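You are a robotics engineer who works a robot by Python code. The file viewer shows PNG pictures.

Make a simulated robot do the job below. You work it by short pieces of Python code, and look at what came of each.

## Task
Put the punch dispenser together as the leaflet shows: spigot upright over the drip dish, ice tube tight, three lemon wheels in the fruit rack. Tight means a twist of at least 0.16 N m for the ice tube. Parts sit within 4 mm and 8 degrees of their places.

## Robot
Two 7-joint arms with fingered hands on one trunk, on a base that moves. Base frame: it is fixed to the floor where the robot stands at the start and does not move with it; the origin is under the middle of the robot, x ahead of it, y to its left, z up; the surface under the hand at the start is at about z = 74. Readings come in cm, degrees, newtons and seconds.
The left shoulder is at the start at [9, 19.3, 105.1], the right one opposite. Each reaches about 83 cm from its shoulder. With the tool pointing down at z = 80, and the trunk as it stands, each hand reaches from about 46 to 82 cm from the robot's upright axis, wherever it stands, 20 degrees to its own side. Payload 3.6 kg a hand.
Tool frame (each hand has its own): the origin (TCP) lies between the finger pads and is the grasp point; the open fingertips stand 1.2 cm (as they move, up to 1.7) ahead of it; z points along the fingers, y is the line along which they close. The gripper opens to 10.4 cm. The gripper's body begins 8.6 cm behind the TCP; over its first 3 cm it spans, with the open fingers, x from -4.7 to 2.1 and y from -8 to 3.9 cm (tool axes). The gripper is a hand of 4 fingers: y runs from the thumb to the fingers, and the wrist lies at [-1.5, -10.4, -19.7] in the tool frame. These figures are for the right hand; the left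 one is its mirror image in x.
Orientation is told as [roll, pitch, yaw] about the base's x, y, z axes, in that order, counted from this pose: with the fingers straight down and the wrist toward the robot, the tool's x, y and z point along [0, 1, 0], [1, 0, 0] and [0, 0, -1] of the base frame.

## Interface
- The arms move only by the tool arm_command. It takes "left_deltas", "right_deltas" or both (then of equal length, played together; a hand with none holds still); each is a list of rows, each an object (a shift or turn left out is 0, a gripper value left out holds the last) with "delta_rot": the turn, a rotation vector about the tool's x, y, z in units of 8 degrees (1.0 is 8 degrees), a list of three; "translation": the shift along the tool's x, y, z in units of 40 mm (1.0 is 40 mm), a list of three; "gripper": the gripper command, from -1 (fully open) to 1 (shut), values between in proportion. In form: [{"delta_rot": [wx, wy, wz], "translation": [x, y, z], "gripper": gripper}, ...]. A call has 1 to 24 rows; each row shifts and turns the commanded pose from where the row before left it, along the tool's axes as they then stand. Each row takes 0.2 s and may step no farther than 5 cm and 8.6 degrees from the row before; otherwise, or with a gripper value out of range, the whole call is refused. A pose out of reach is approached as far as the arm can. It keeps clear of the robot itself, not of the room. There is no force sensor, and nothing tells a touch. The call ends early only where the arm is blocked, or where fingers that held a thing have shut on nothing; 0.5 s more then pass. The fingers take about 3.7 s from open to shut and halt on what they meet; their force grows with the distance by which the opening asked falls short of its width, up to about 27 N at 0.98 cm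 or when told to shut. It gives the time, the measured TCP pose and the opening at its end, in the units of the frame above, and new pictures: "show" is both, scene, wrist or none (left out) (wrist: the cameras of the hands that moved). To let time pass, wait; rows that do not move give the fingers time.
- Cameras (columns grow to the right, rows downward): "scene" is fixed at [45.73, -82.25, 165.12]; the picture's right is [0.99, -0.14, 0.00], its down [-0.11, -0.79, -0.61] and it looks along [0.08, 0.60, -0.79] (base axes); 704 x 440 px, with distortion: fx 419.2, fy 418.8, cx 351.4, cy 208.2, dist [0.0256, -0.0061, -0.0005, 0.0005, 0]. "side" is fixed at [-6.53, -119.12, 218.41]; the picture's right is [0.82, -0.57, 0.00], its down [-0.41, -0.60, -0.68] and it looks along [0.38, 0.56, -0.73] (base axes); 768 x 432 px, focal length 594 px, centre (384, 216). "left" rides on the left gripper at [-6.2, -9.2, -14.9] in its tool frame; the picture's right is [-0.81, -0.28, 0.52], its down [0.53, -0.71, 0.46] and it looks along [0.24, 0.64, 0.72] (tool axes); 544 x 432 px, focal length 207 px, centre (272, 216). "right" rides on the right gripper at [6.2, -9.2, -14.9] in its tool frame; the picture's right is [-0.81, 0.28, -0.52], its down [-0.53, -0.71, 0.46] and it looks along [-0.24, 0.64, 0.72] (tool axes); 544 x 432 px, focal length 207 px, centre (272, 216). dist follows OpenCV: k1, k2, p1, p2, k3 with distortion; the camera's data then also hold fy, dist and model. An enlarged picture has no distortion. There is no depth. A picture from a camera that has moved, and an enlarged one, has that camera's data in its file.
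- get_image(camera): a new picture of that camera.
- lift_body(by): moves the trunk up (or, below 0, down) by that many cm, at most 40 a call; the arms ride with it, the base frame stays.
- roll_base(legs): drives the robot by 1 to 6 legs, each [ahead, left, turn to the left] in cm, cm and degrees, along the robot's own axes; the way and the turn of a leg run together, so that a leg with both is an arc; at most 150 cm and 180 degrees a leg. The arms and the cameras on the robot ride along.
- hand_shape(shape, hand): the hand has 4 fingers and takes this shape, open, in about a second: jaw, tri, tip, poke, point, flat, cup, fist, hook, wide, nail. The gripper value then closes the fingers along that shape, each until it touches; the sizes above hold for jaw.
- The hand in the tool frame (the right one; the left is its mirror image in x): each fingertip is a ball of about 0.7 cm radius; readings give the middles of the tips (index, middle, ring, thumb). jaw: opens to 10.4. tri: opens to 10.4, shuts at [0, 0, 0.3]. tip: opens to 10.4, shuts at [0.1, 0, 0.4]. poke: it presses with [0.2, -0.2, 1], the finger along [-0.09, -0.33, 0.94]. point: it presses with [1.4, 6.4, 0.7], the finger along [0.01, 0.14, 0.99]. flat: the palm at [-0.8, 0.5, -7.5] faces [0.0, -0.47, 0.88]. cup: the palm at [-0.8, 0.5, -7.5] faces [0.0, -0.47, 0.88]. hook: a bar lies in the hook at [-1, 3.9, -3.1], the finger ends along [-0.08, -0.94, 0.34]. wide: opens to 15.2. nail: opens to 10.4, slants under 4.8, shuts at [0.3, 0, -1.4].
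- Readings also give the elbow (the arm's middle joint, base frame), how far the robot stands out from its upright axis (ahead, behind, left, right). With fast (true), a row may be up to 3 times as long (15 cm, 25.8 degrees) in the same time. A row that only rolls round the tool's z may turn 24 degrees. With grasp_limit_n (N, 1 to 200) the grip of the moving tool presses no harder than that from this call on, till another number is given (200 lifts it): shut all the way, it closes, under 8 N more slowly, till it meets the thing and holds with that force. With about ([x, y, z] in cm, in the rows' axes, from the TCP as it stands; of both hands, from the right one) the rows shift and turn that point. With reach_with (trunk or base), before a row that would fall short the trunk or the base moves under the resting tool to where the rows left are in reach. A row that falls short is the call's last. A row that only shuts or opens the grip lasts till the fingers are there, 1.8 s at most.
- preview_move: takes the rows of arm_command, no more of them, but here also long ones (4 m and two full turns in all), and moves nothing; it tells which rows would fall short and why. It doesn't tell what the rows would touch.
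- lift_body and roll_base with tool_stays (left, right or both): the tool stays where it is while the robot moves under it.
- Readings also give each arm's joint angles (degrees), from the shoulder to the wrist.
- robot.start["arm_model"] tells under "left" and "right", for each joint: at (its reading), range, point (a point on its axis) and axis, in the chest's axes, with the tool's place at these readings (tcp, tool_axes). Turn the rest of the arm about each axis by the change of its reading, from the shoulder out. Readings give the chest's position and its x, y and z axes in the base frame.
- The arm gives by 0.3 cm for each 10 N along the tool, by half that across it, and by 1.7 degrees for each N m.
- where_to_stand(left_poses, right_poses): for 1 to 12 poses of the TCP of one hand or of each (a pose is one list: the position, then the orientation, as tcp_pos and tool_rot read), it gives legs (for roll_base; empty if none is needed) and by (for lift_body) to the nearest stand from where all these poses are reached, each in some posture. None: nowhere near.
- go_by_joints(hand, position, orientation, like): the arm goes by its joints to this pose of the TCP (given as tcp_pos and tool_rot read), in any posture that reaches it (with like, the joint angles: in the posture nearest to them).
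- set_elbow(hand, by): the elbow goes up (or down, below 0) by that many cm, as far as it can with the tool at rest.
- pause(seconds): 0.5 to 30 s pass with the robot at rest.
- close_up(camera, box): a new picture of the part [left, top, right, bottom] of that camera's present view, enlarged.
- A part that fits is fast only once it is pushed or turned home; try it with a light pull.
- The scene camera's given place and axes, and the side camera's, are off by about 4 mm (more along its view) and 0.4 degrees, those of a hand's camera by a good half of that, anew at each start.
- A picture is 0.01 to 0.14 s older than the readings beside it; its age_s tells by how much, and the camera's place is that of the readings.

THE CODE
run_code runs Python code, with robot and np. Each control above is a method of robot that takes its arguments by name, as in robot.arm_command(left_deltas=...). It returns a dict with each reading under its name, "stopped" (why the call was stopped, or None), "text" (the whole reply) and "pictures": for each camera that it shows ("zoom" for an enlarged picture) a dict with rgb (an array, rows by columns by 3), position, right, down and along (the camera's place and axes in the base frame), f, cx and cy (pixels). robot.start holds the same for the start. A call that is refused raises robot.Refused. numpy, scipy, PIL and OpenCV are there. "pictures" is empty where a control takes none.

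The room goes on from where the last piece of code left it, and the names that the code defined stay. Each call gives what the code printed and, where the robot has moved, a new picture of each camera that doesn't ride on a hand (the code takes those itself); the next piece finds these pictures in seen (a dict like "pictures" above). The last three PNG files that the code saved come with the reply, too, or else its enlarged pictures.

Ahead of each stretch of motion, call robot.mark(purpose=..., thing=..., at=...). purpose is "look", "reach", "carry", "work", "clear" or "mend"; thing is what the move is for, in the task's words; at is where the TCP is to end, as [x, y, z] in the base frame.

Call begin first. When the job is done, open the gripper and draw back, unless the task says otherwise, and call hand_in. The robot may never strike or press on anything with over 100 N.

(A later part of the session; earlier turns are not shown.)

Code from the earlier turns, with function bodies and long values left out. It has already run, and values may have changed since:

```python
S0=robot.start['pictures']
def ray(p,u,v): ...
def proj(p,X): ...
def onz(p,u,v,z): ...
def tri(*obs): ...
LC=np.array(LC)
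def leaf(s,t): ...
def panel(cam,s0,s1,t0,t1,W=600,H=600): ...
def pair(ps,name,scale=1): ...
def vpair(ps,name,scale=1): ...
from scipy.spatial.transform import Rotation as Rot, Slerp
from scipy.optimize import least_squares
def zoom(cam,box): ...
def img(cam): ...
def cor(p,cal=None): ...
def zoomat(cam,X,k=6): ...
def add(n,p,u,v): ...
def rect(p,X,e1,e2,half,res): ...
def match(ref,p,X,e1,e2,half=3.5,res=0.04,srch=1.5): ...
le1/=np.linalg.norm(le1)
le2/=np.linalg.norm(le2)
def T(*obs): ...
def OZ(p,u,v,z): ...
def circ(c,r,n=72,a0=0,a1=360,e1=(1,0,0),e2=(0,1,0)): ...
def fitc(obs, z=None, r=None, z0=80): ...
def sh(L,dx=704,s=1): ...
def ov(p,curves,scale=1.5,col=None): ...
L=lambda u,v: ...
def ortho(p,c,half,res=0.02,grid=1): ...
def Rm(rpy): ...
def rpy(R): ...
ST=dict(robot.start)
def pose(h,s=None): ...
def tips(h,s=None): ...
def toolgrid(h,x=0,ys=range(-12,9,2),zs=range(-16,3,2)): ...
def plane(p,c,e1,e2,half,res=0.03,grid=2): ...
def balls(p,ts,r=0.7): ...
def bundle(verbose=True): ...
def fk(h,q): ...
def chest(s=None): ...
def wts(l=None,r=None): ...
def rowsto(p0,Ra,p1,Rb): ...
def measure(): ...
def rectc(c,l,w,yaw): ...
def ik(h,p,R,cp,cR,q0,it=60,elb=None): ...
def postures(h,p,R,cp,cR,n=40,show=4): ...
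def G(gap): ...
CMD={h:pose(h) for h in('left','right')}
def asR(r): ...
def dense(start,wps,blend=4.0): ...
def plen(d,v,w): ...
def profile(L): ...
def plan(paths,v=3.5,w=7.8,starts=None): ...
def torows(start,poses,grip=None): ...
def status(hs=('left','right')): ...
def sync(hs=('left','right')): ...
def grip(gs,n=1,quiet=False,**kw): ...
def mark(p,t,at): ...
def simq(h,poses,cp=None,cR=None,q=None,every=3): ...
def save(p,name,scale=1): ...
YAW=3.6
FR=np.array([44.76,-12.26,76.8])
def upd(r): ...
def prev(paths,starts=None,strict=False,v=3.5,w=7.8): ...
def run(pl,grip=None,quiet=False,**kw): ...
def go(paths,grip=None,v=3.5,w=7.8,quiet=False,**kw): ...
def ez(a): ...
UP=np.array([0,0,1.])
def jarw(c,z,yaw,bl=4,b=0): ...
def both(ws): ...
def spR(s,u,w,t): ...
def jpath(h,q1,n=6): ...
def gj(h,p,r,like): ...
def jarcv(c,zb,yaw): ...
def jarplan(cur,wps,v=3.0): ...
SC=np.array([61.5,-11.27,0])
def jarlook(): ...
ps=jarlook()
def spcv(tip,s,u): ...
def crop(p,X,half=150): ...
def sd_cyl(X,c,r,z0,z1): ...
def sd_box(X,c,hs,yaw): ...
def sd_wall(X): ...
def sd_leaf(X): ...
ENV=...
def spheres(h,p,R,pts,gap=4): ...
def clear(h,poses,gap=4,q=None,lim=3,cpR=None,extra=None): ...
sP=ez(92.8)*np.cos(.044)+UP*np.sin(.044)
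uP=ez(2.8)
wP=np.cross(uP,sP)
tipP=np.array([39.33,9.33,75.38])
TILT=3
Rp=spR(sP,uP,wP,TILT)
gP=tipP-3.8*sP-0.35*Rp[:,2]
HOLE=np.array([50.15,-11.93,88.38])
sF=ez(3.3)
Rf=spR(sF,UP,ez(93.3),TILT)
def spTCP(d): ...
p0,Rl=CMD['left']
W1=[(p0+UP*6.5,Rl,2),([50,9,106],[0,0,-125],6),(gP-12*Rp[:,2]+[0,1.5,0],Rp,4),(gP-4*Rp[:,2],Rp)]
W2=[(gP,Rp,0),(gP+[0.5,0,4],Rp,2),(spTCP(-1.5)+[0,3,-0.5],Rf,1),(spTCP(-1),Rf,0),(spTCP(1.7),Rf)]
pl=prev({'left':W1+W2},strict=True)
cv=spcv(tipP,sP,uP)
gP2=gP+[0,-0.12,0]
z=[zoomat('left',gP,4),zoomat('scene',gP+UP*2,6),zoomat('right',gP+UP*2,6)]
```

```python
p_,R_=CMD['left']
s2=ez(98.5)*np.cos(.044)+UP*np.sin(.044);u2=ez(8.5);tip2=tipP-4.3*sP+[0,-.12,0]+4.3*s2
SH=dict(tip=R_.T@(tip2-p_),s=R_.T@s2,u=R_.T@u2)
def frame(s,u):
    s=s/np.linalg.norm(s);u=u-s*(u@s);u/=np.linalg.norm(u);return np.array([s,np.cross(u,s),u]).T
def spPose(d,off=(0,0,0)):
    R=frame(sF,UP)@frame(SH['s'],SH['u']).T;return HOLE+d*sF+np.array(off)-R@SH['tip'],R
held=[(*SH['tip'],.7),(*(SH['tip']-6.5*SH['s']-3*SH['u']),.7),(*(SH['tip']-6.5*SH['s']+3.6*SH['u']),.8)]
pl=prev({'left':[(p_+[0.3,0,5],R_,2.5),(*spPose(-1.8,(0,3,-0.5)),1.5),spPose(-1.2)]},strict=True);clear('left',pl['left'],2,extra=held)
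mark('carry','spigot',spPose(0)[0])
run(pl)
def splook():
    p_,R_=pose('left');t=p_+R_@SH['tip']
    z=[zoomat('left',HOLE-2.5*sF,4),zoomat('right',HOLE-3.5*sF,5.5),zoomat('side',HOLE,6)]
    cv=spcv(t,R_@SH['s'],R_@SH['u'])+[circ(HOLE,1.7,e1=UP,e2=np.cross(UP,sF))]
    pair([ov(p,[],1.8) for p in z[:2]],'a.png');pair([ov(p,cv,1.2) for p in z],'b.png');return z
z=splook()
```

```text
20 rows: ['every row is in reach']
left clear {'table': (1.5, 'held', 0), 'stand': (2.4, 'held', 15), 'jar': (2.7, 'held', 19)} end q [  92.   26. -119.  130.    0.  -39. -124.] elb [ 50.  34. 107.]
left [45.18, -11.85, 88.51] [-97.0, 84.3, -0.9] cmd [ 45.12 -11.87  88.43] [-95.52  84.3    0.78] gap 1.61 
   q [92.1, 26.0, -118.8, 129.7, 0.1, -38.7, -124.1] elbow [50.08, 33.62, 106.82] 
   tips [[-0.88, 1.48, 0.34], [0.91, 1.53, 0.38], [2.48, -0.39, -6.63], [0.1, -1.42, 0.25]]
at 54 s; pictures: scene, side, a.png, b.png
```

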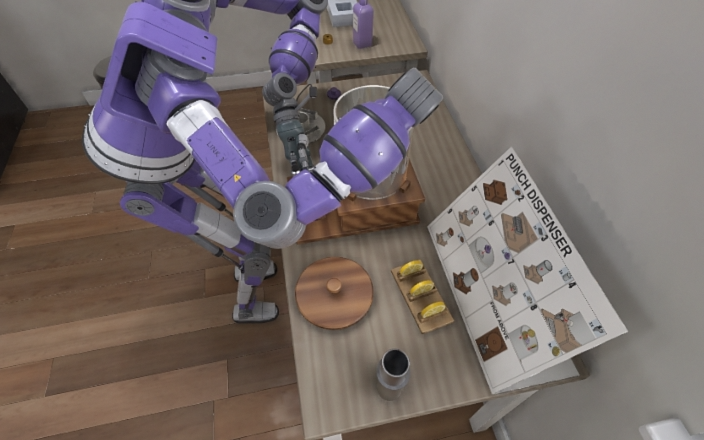

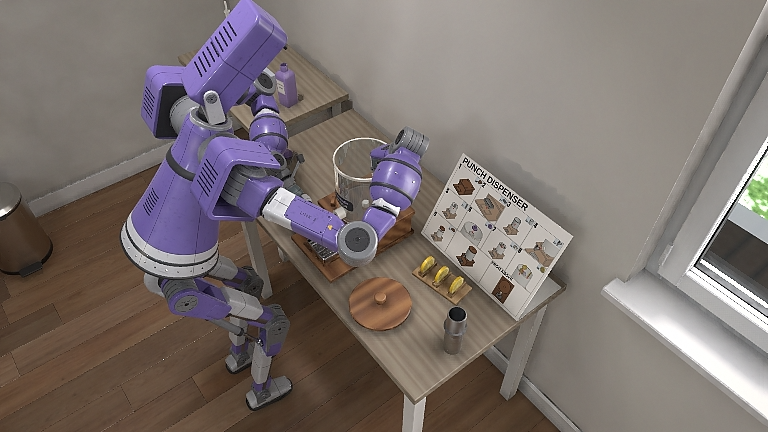

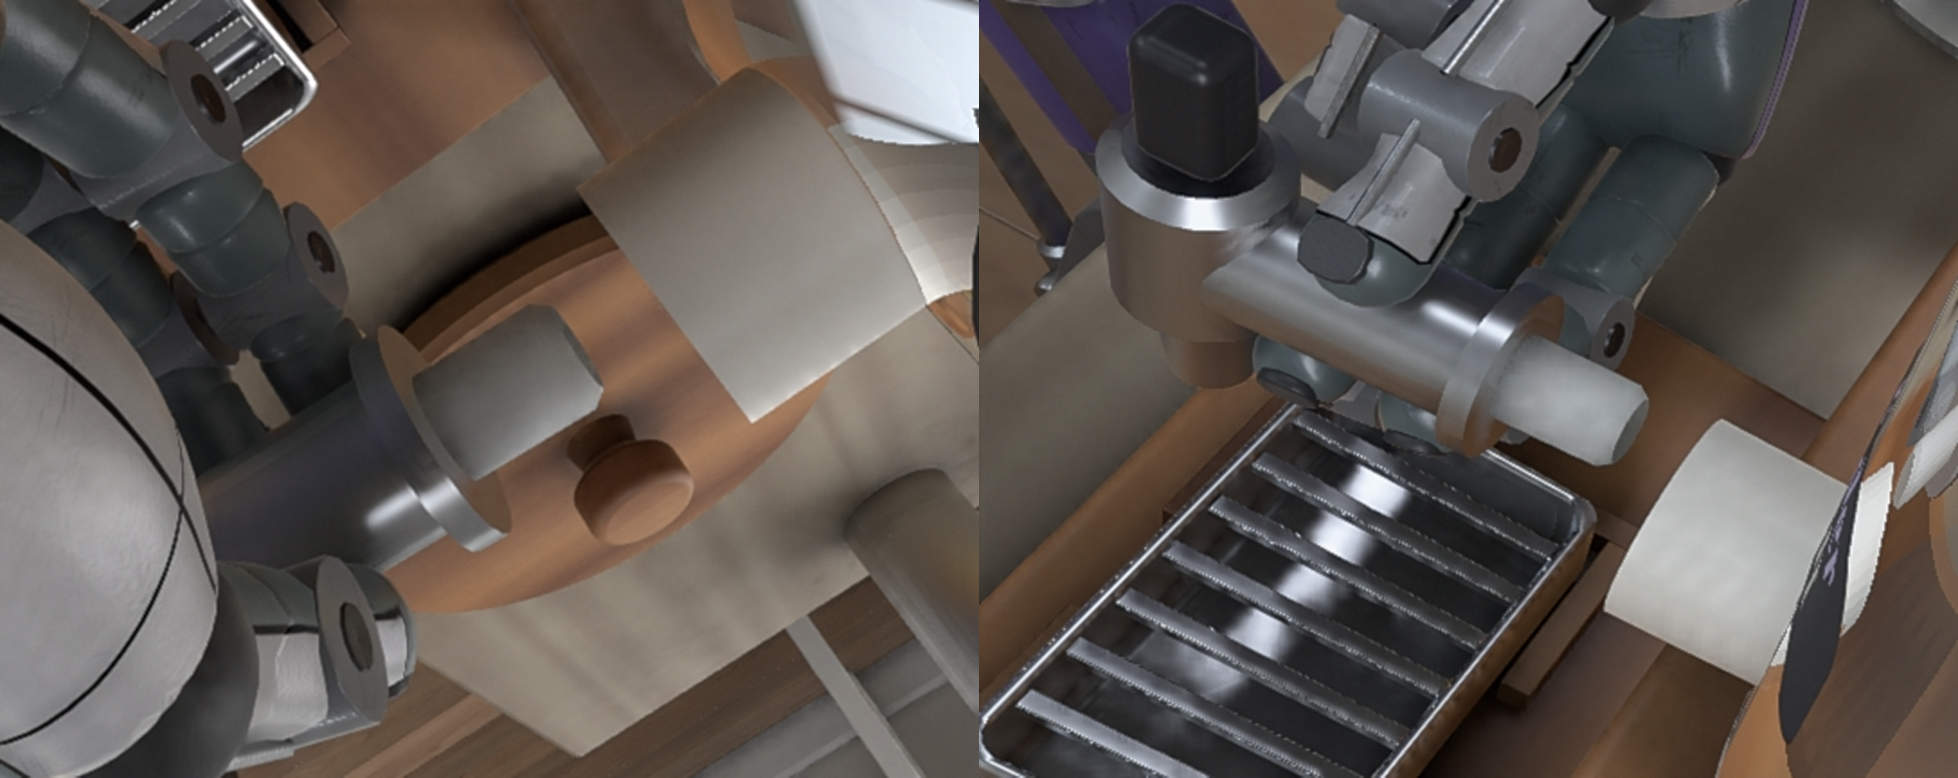

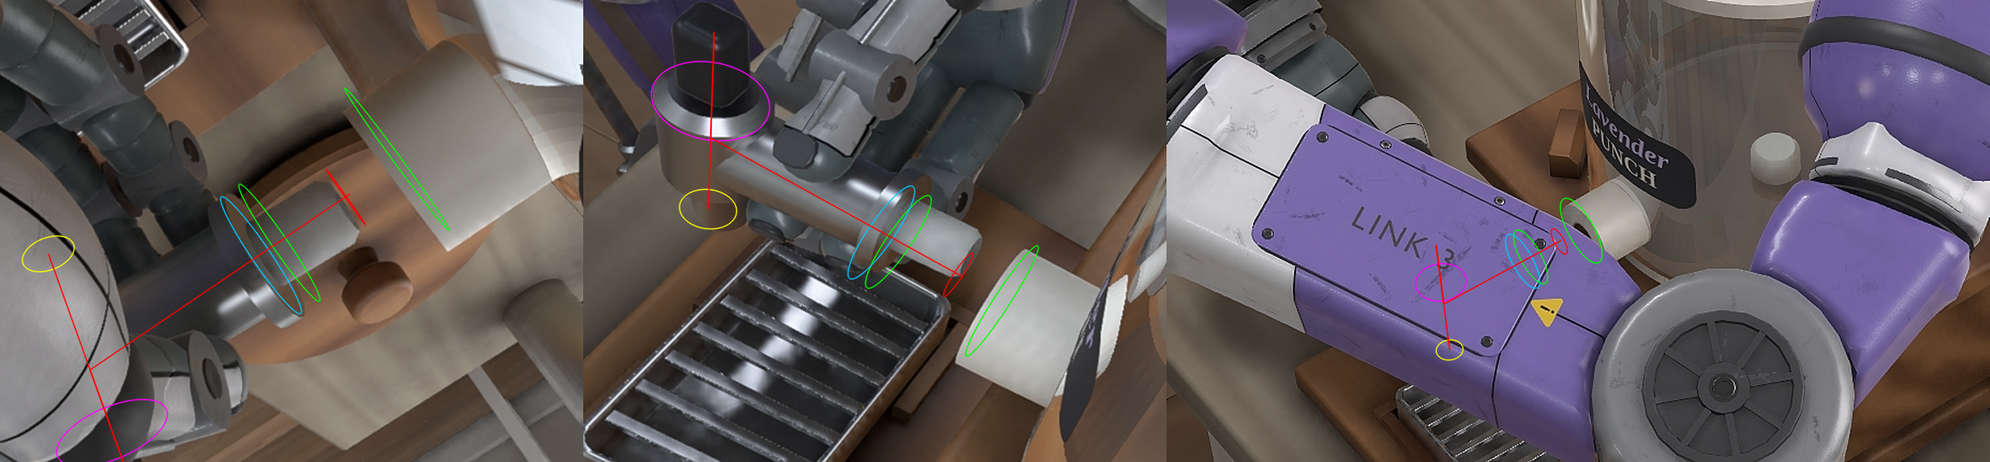

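```python
def LL(u,v): return (z[0],u/1.8,v/1.8)
def RR(u,v): return (z[1],(u-979)/1.8,v/1.8)
H2=T(LL(665,305),RR(1663.5,512.5));t2=T(LL(579,347),RR(1630,428));f2=T(LL(445,431),RR(1513,375))
def camshift(obs,X):
    # per-camera offset so that the reference point is met exactly
    o,d=ray(cor(obs[0]),obs[1],obs[2]);return (np.eye(3)-np.outer(d,d))@(X-o)
SFT={'left':camshift(LL(665,305),H2),'right':camshift(RR(1663.5,512.5),H2)}
def fitsp(pts,edges):
    p_,R_=pose('left');F0=R_@frame(SH['s'],SH['u']);t0=p_+R_@SH['tip']
    def f(x):
        F=Rot.from_rotvec(np.radians(x[3:6])).as_matrix()@F0;t=t0+x[:3];r=[x[3:6]/100,[(x[6]-1.05)/3]]
        for ob,loc in pts:
            o,d=ray(cor(ob[0]),ob[1],ob[2]);r.append(np.cross(d,t+F@loc-o-SFT[ob[0]['cam']]))
        for ob in edges:
            o,d=ray(cor(ob[0]),ob[1],ob[2]);n=np.cross(d,F[:,0]);r.append([abs((t-o-SFT[ob[0]['cam']])@n)/np.linalg.norm(n)-x[6]])
        return np.concatenate(r)
    s=least_squares(f,np.r_[np.zeros(6),1.05]);x=s.x;F=Rot.from_rotvec(np.radians(x[3:6])).as_matrix()@F0
    print(x,'rms',np.sqrt(np.mean(s.fun**2)).round(3),'tip',t0+x[:3],'rpy',Rot.from_matrix(F).as_euler('xyz',degrees=True));return t0+x[:3],F
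t,F=fitsp([(LL(579,347),[0,0,0]),(RR(1630,428),[0,0,0]),(LL(445,431),[-1.8,0,0]),(RR(1513,375),[-1.8,0,0]),(RR(1192,38),[-6.5,0,4.05]),(RR(1199,165),[-6.5,0,1.5]),(RR(1211,358),[-6.5,0,-3.2])],[LL(200,472),LL(355,388),LL(385,572),LL(445,538),RR(1260,332),RR(1438,414),RR(1450,265),RR(1505,289)])
```

```text
[ 49.97 -12.33  88.58] [0.05 0.05]
[ 48.84 -11.55  88.89] [0.06 0.06]
[ 47.03 -11.75  88.75] [0.08 0.08]
[-0.14  0.44  0.45 -0.59 -4.78  2.28  1.05] rms 0.041 tip [ 48.88 -11.56  88.91] rpy [-1.09 -4.72  5.41]
at 54 s; pictures: none, as the robot has not moved
```

```python
print(OZ(ps[1],(1194-979)/1.8,193/1.8,88.4),OZ(*RR(1663.5,512.5),88.4))
HOLE0=HOLE.copy();HOLE=H2.copy();sF=ez(3.8)
p_,R_=CMD['left'];SH=dict(tip=R_.T@(t-p_),s=R_.T@F[:,0],u=R_.T@F[:,2]);print(SH)
go({'left':[spPose(-0.35)]},v=0.8,w=3)
z=splook()
```

```text
[ 50.33 -11.89  88.4 ] [ 50.   -12.23  88.4 ]
{'tip': array([-3.8 , -0.11,  0.1 ]), 's': array([-1.  ,  0.02,  0.02]), 'u': array([-0.02, -1.  , -0.01])}
4 rows: ['every row is in reach']
left [45.85, -12.51, 88.31] [-71.5, 88.9, 23.2] cmd [ 45.83 -12.57  88.4 ] [-57.7   88.85  37.  ] gap 1.57 
   q [96.3, 24.2, -119.4, 127.1, 7.4, -32.7, -123.2] elbow [51.32, 32.69, 108.95] 
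   tips [[-0.91, 1.56, 0.28], [0.91, 1.53, 0.38], [2.48, -0.39, -6.63], [-0.02, -1.33, 0.19]]
at 55 s; pictures: scene, side, a.png, b.png
```

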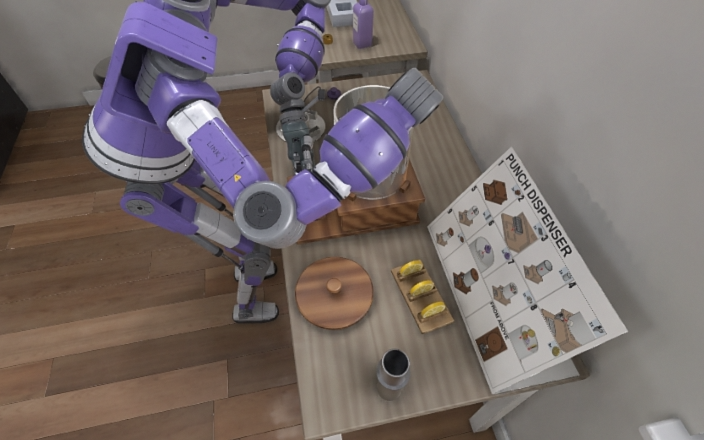

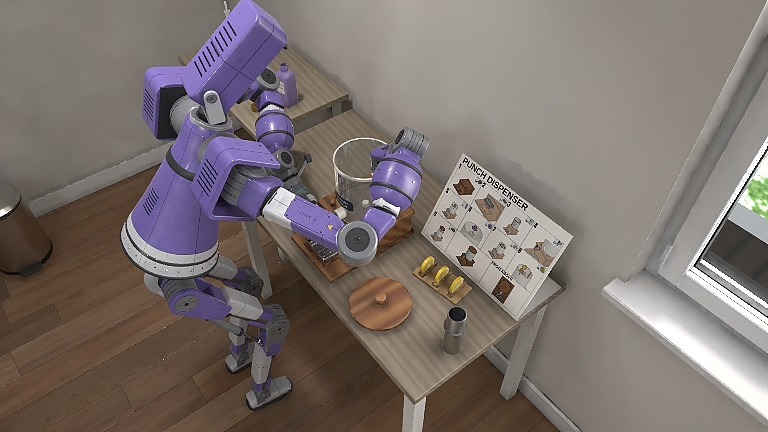

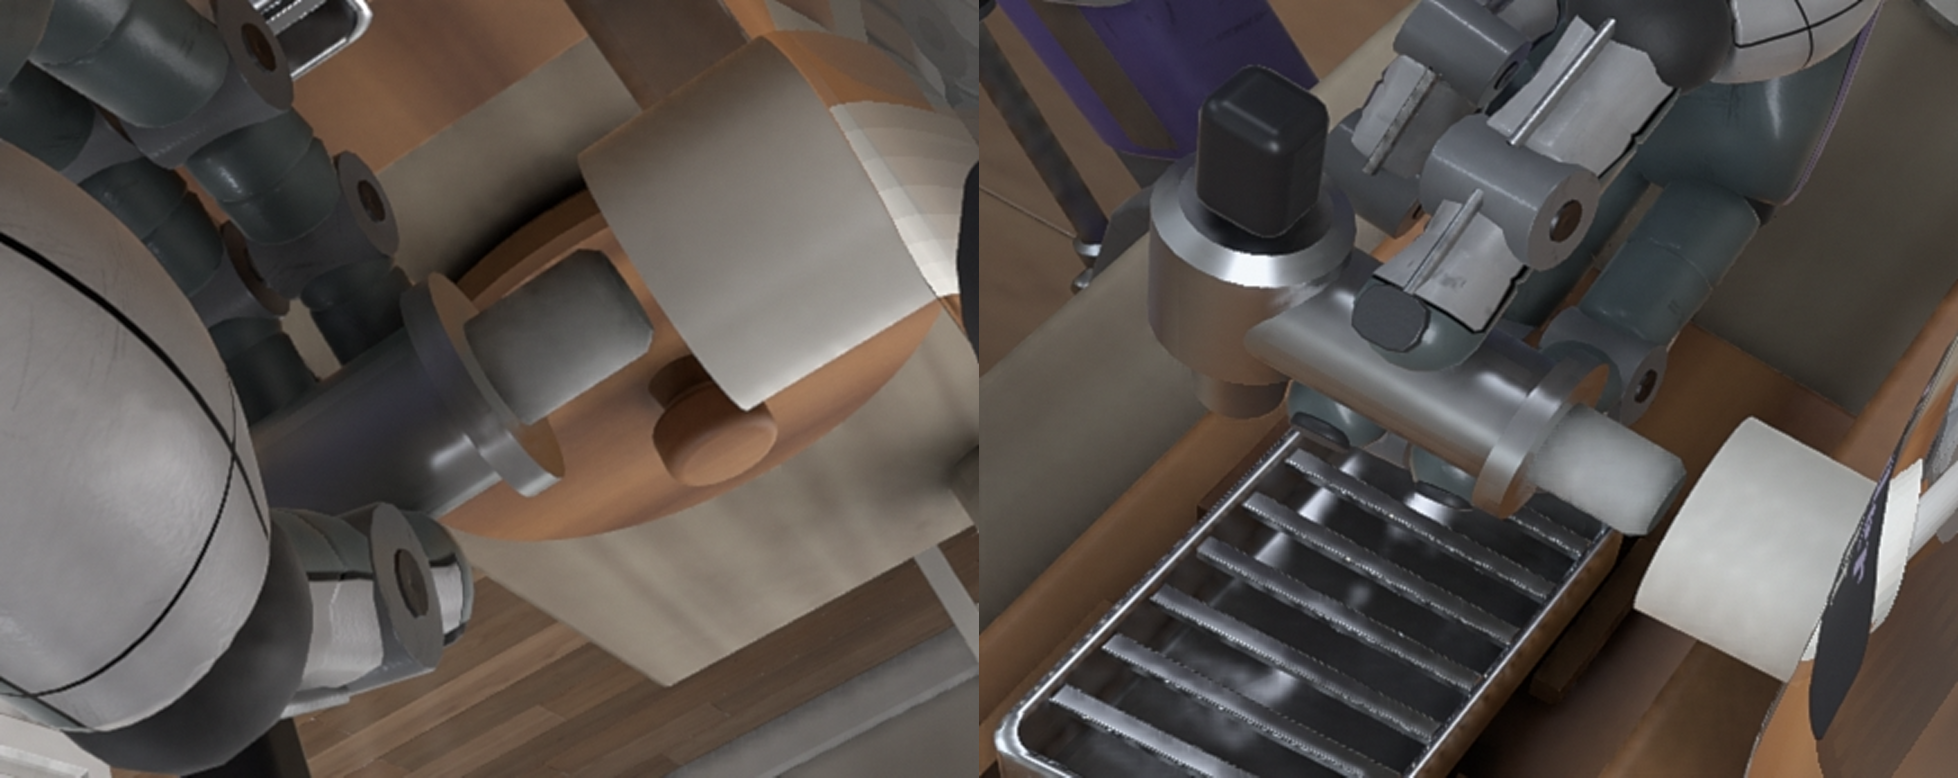

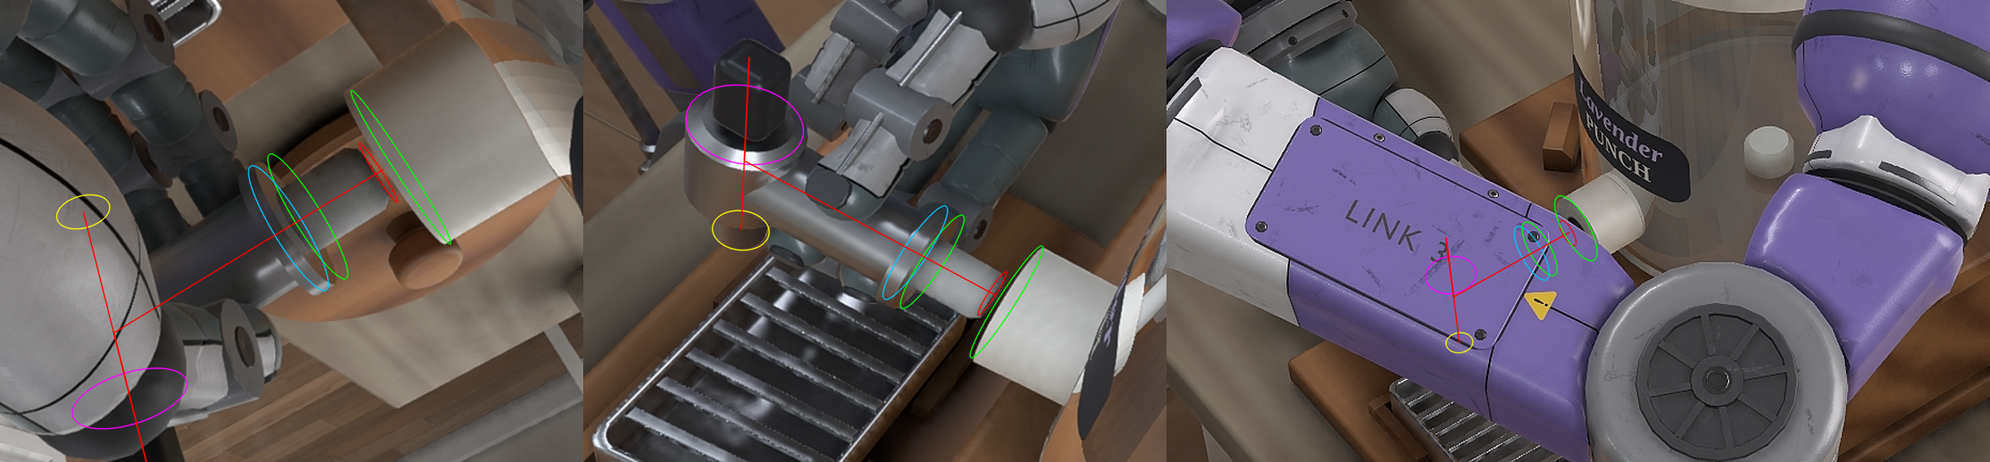

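```python
H3=T(LL(663.5,283),RR(1693,511.5));t3=T(LL(629,293),RR(1666,500))
e=H3-t3;dd=e@sF;off=e-dd*sF;print(dd,off)
refS=zoomat('side',SC+[-4,0,90],4)
mark('work','spigot',spPose(1.8,off)[0])
go({'left':[(*spPose(-0.1,off),0.05),spPose(1.8,off)]},v=0.4,grasp_limit_n=200)
z=splook()
```

```text
[ 49.94 -12.36  88.54] [0.09 0.09]
[ 49.53 -12.37  88.43] [0.07 0.07]
0.4130159016134183 [ 0.   -0.02  0.11]
8 rows: ['every row is in reach']
left [47.93, -12.44, 88.46] [-72.1, 88.8, 22.5] cmd [ 47.98 -12.44  88.51] [-57.7   88.85  37.  ] gap 1.54 
   q [99.1, 24.4, -119.8, 124.4, 9.5, -28.7, -123.2] elbow [51.9, 32.83, 110.06] 
   tips [[-0.85, 1.42, 0.31], [1.13, 1.42, 0.44], [2.48, -0.39, -6.63], [-0.02, -1.33, 0.19]]
at 57 s; pictures: scene, side, a.png, b.png
```

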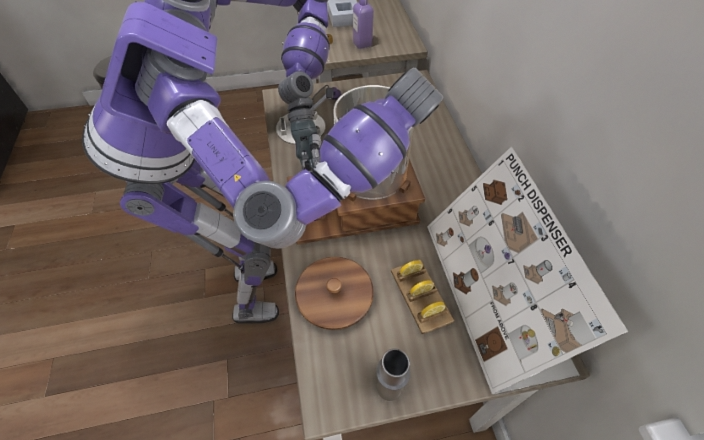

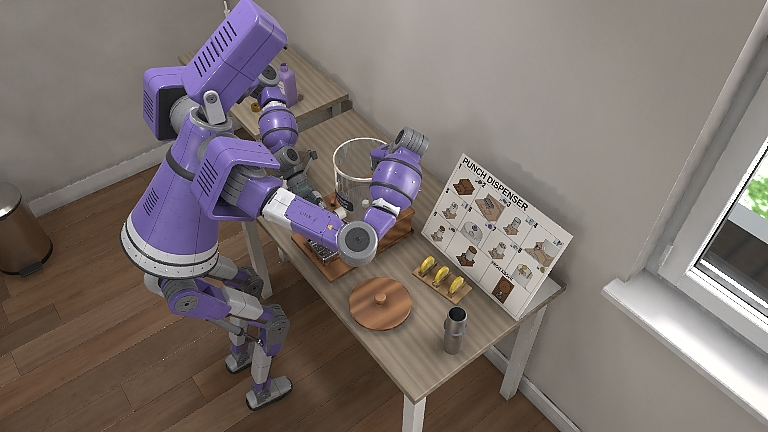

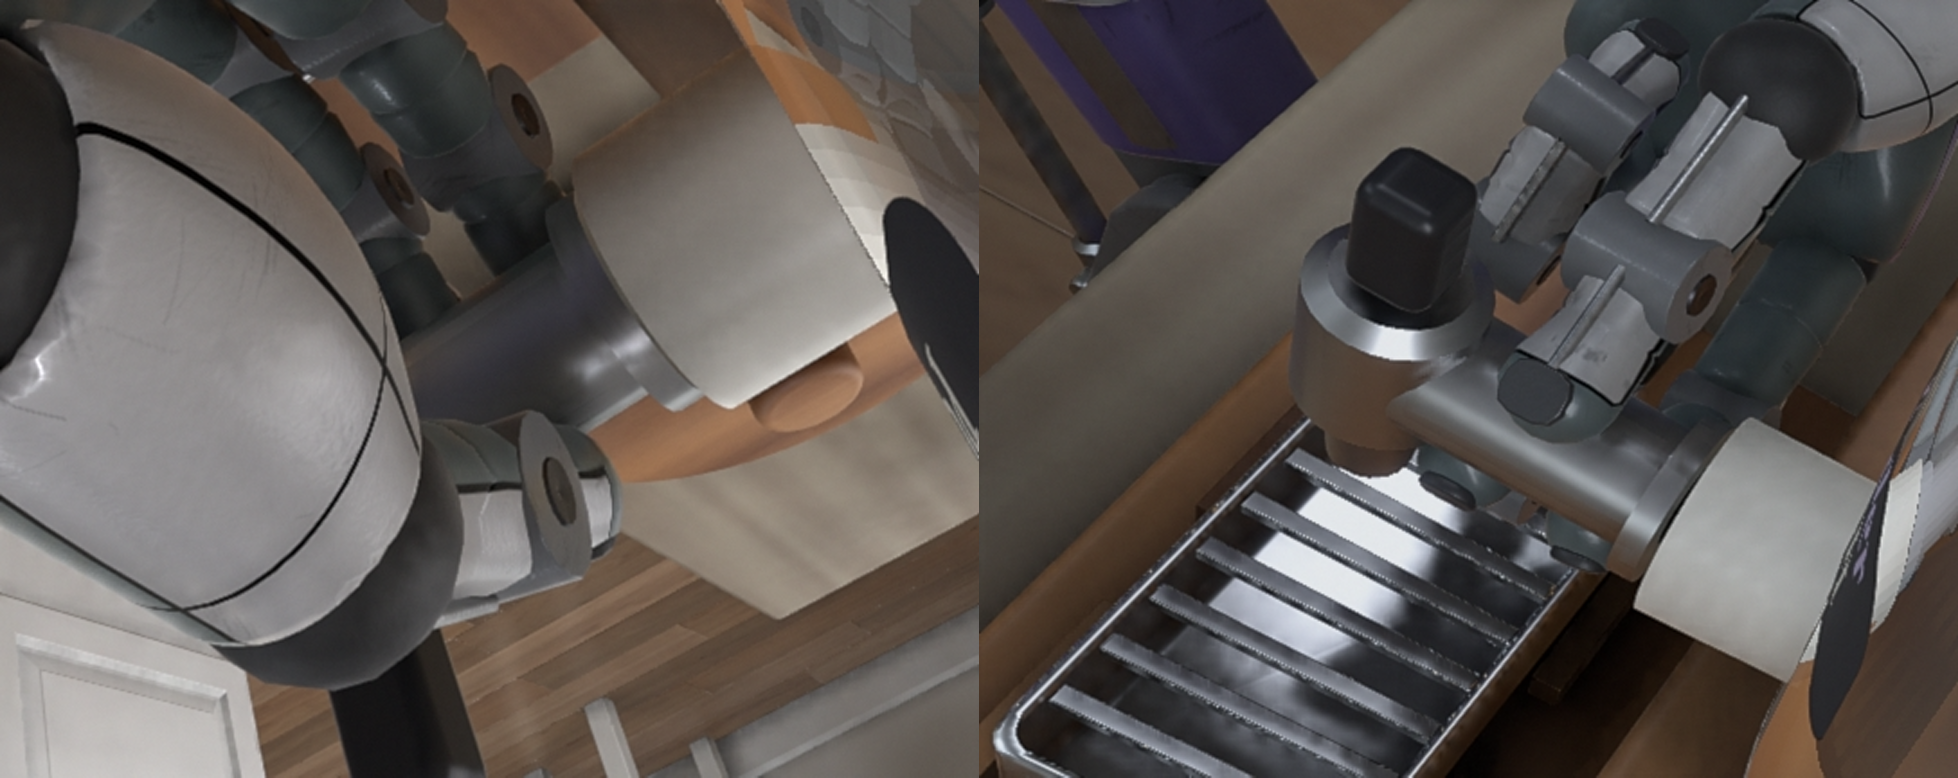

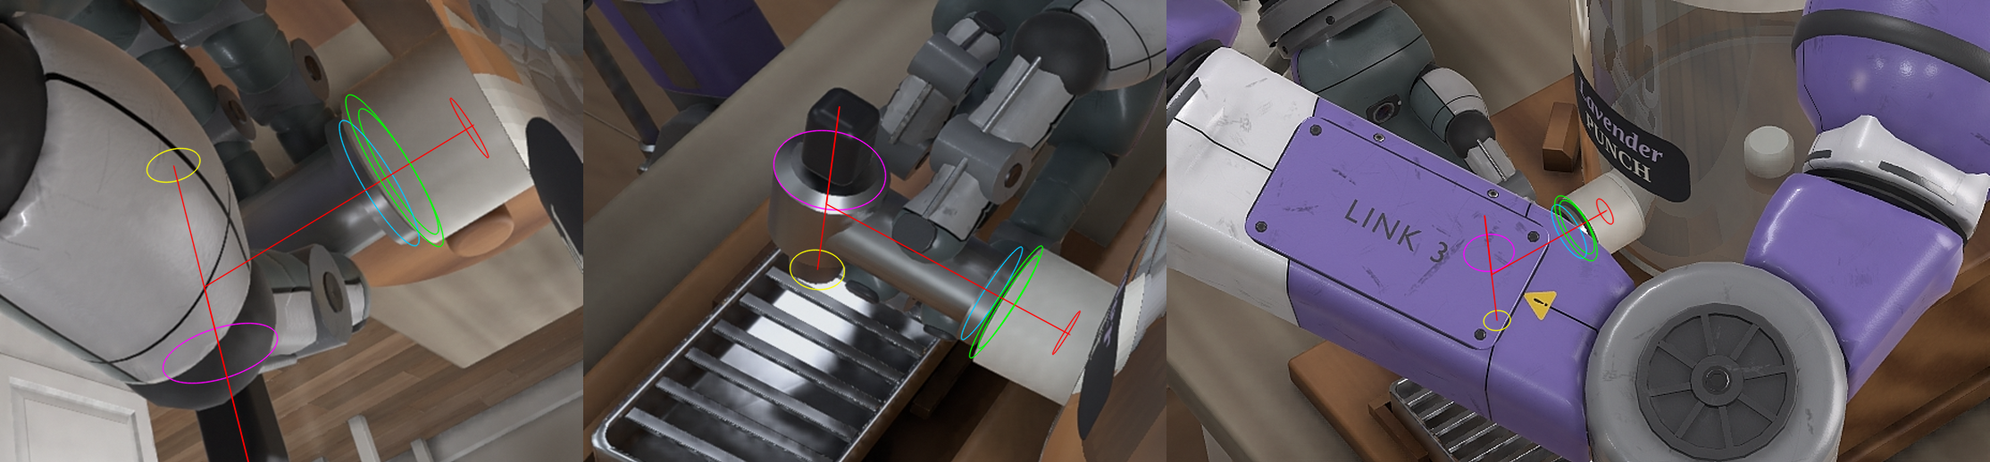

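```python
def box_at(cam,X,k):
    b=cor(S0[cam] if cam in('scene','side') else img(cam));u,v=proj(b,X)[0];h,w=b['rgb'].shape[:2];W=w/k/2;H=h/k/2
    u=min(max(u,W),w-W);v=min(max(v,H),h-H);return [u-W,v-H,u+W,v+H]
bxR=box_at('right',HOLE-1.5*sF,6);bxL=box_at('left',HOLE-0.5*sF,5)
hist=[(zoom('left',bxL),zoom('right',bxR))]
go({'left':[spPose(2.35,off)]},v=0.2)
hist.append((zoom('left',bxL),zoom('right',bxR)))
pair([h[0] for h in hist],'a.png',1.8);pair([h[1] for h in hist],'b.png',1.8);status(['right'])
```

```text
5 rows: ['every row is in reach']
left [48.16, -12.35, 88.47] [-68.2, 88.9, 26.3] cmd [ 48.52 -12.41  88.51] [-57.7   88.85  37.  ] gap 1.54 
   q [99.6, 24.5, -120.0, 123.9, 9.9, -27.8, -123.2] elbow [51.75, 32.99, 110.34] 
   tips [[-0.85, 1.42, 0.31], [1.13, 1.42, 0.44], [2.48, -0.39, -6.63], [0.15, -1.44, 0.25]]
right [61.8, -19.96, 102.96] [0.1, -0.1, 91.3] cmd [ 61.62 -20.07 102.95] [ 0.   0.  91.4] gap 0.0 
   q [81.0, 59.7, -38.4, 102.4, 108.2, -91.7, -51.8] elbow [39.49, -42.55, 111.87] 
   tips [[0.84, 0.51, 0.47], [-1.02, 0.6, 0.34], [-2.44, -0.38, -6.55], [-0.11, -0.73, 0.21]]
at 58 s; pictures: scene, side, a.png, b.png
```

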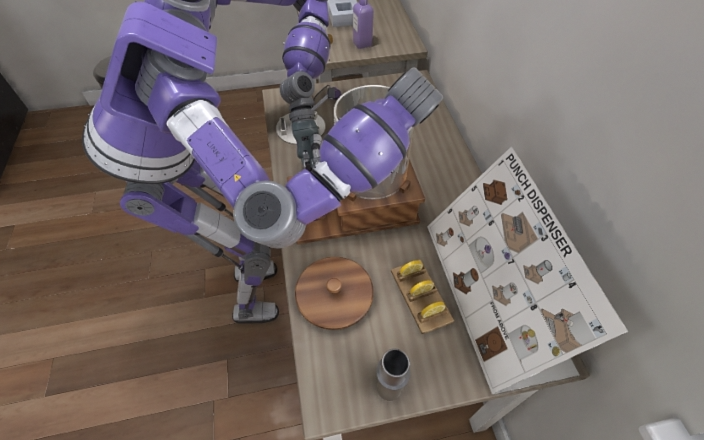

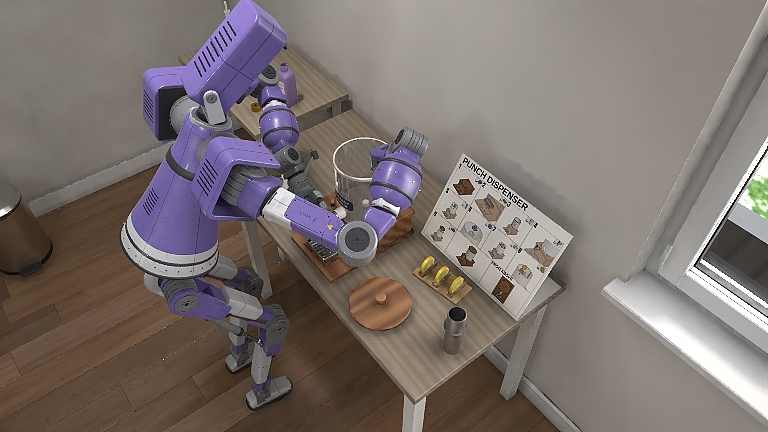

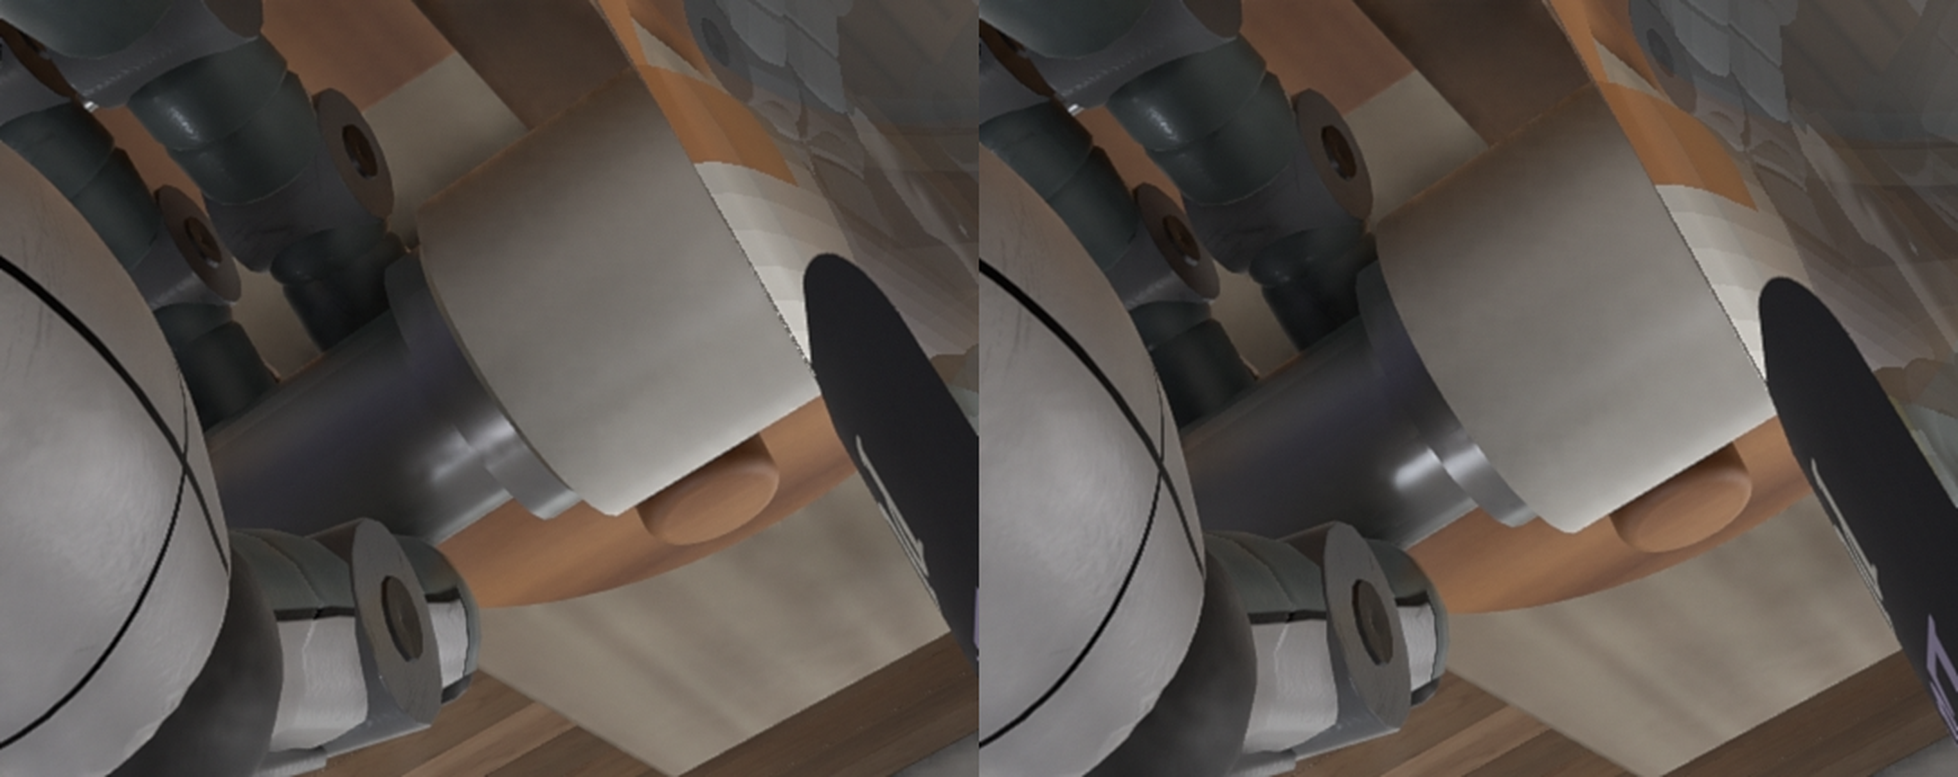

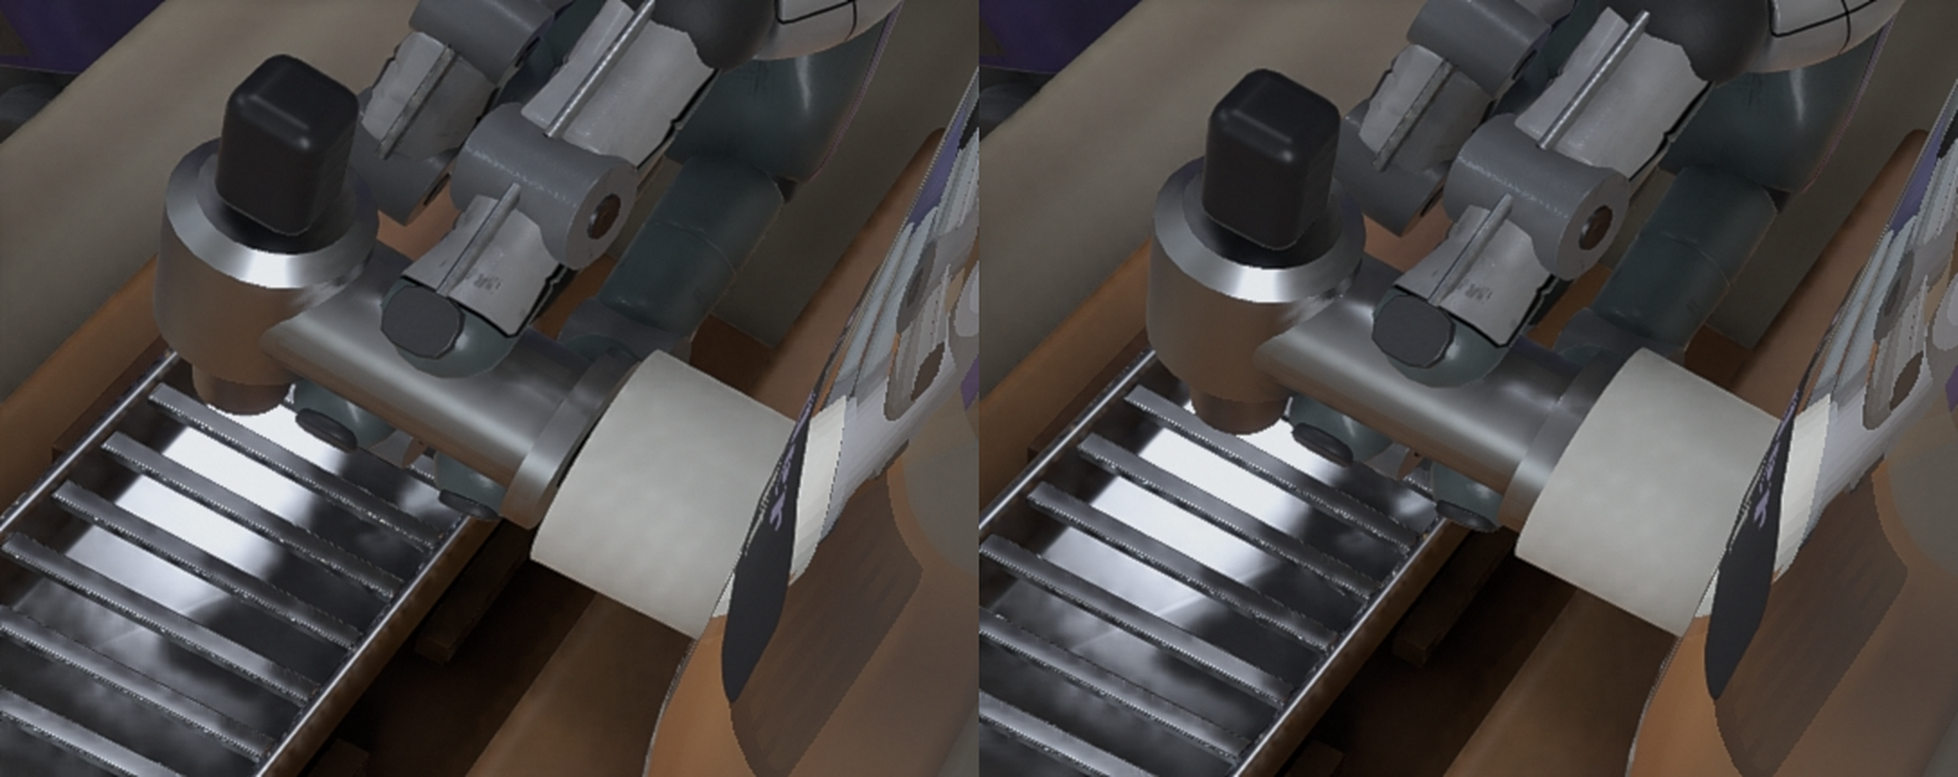

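```python
go({'left':[spPose(1.8,off)]},v=0.3)
hist.append((zoom('left',bxL),zoom('right',bxR)))
pair([h[0] for h in hist[1:]],'a.png',1.8);pair([h[1] for h in hist[1:]],'b.png',1.8)
```

```text
4 rows: ['every row is in reach']
left [48.13, -12.35, 88.41] [-70.3, 88.7, 24.4] cmd [ 47.98 -12.44  88.51] [-57.7   88.85  37.  ] gap 1.54 
   q [99.2, 24.5, -119.8, 124.2, 9.5, -28.6, -123.1] elbow [51.5, 32.78, 110.23] 
   tips [[-0.85, 1.42, 0.31], [1.06, 1.38, 0.39], [2.48, -0.39, -6.63], [0.12, -1.42, 0.34]]
at 59 s; pictures: scene, side, a.png, b.png
```

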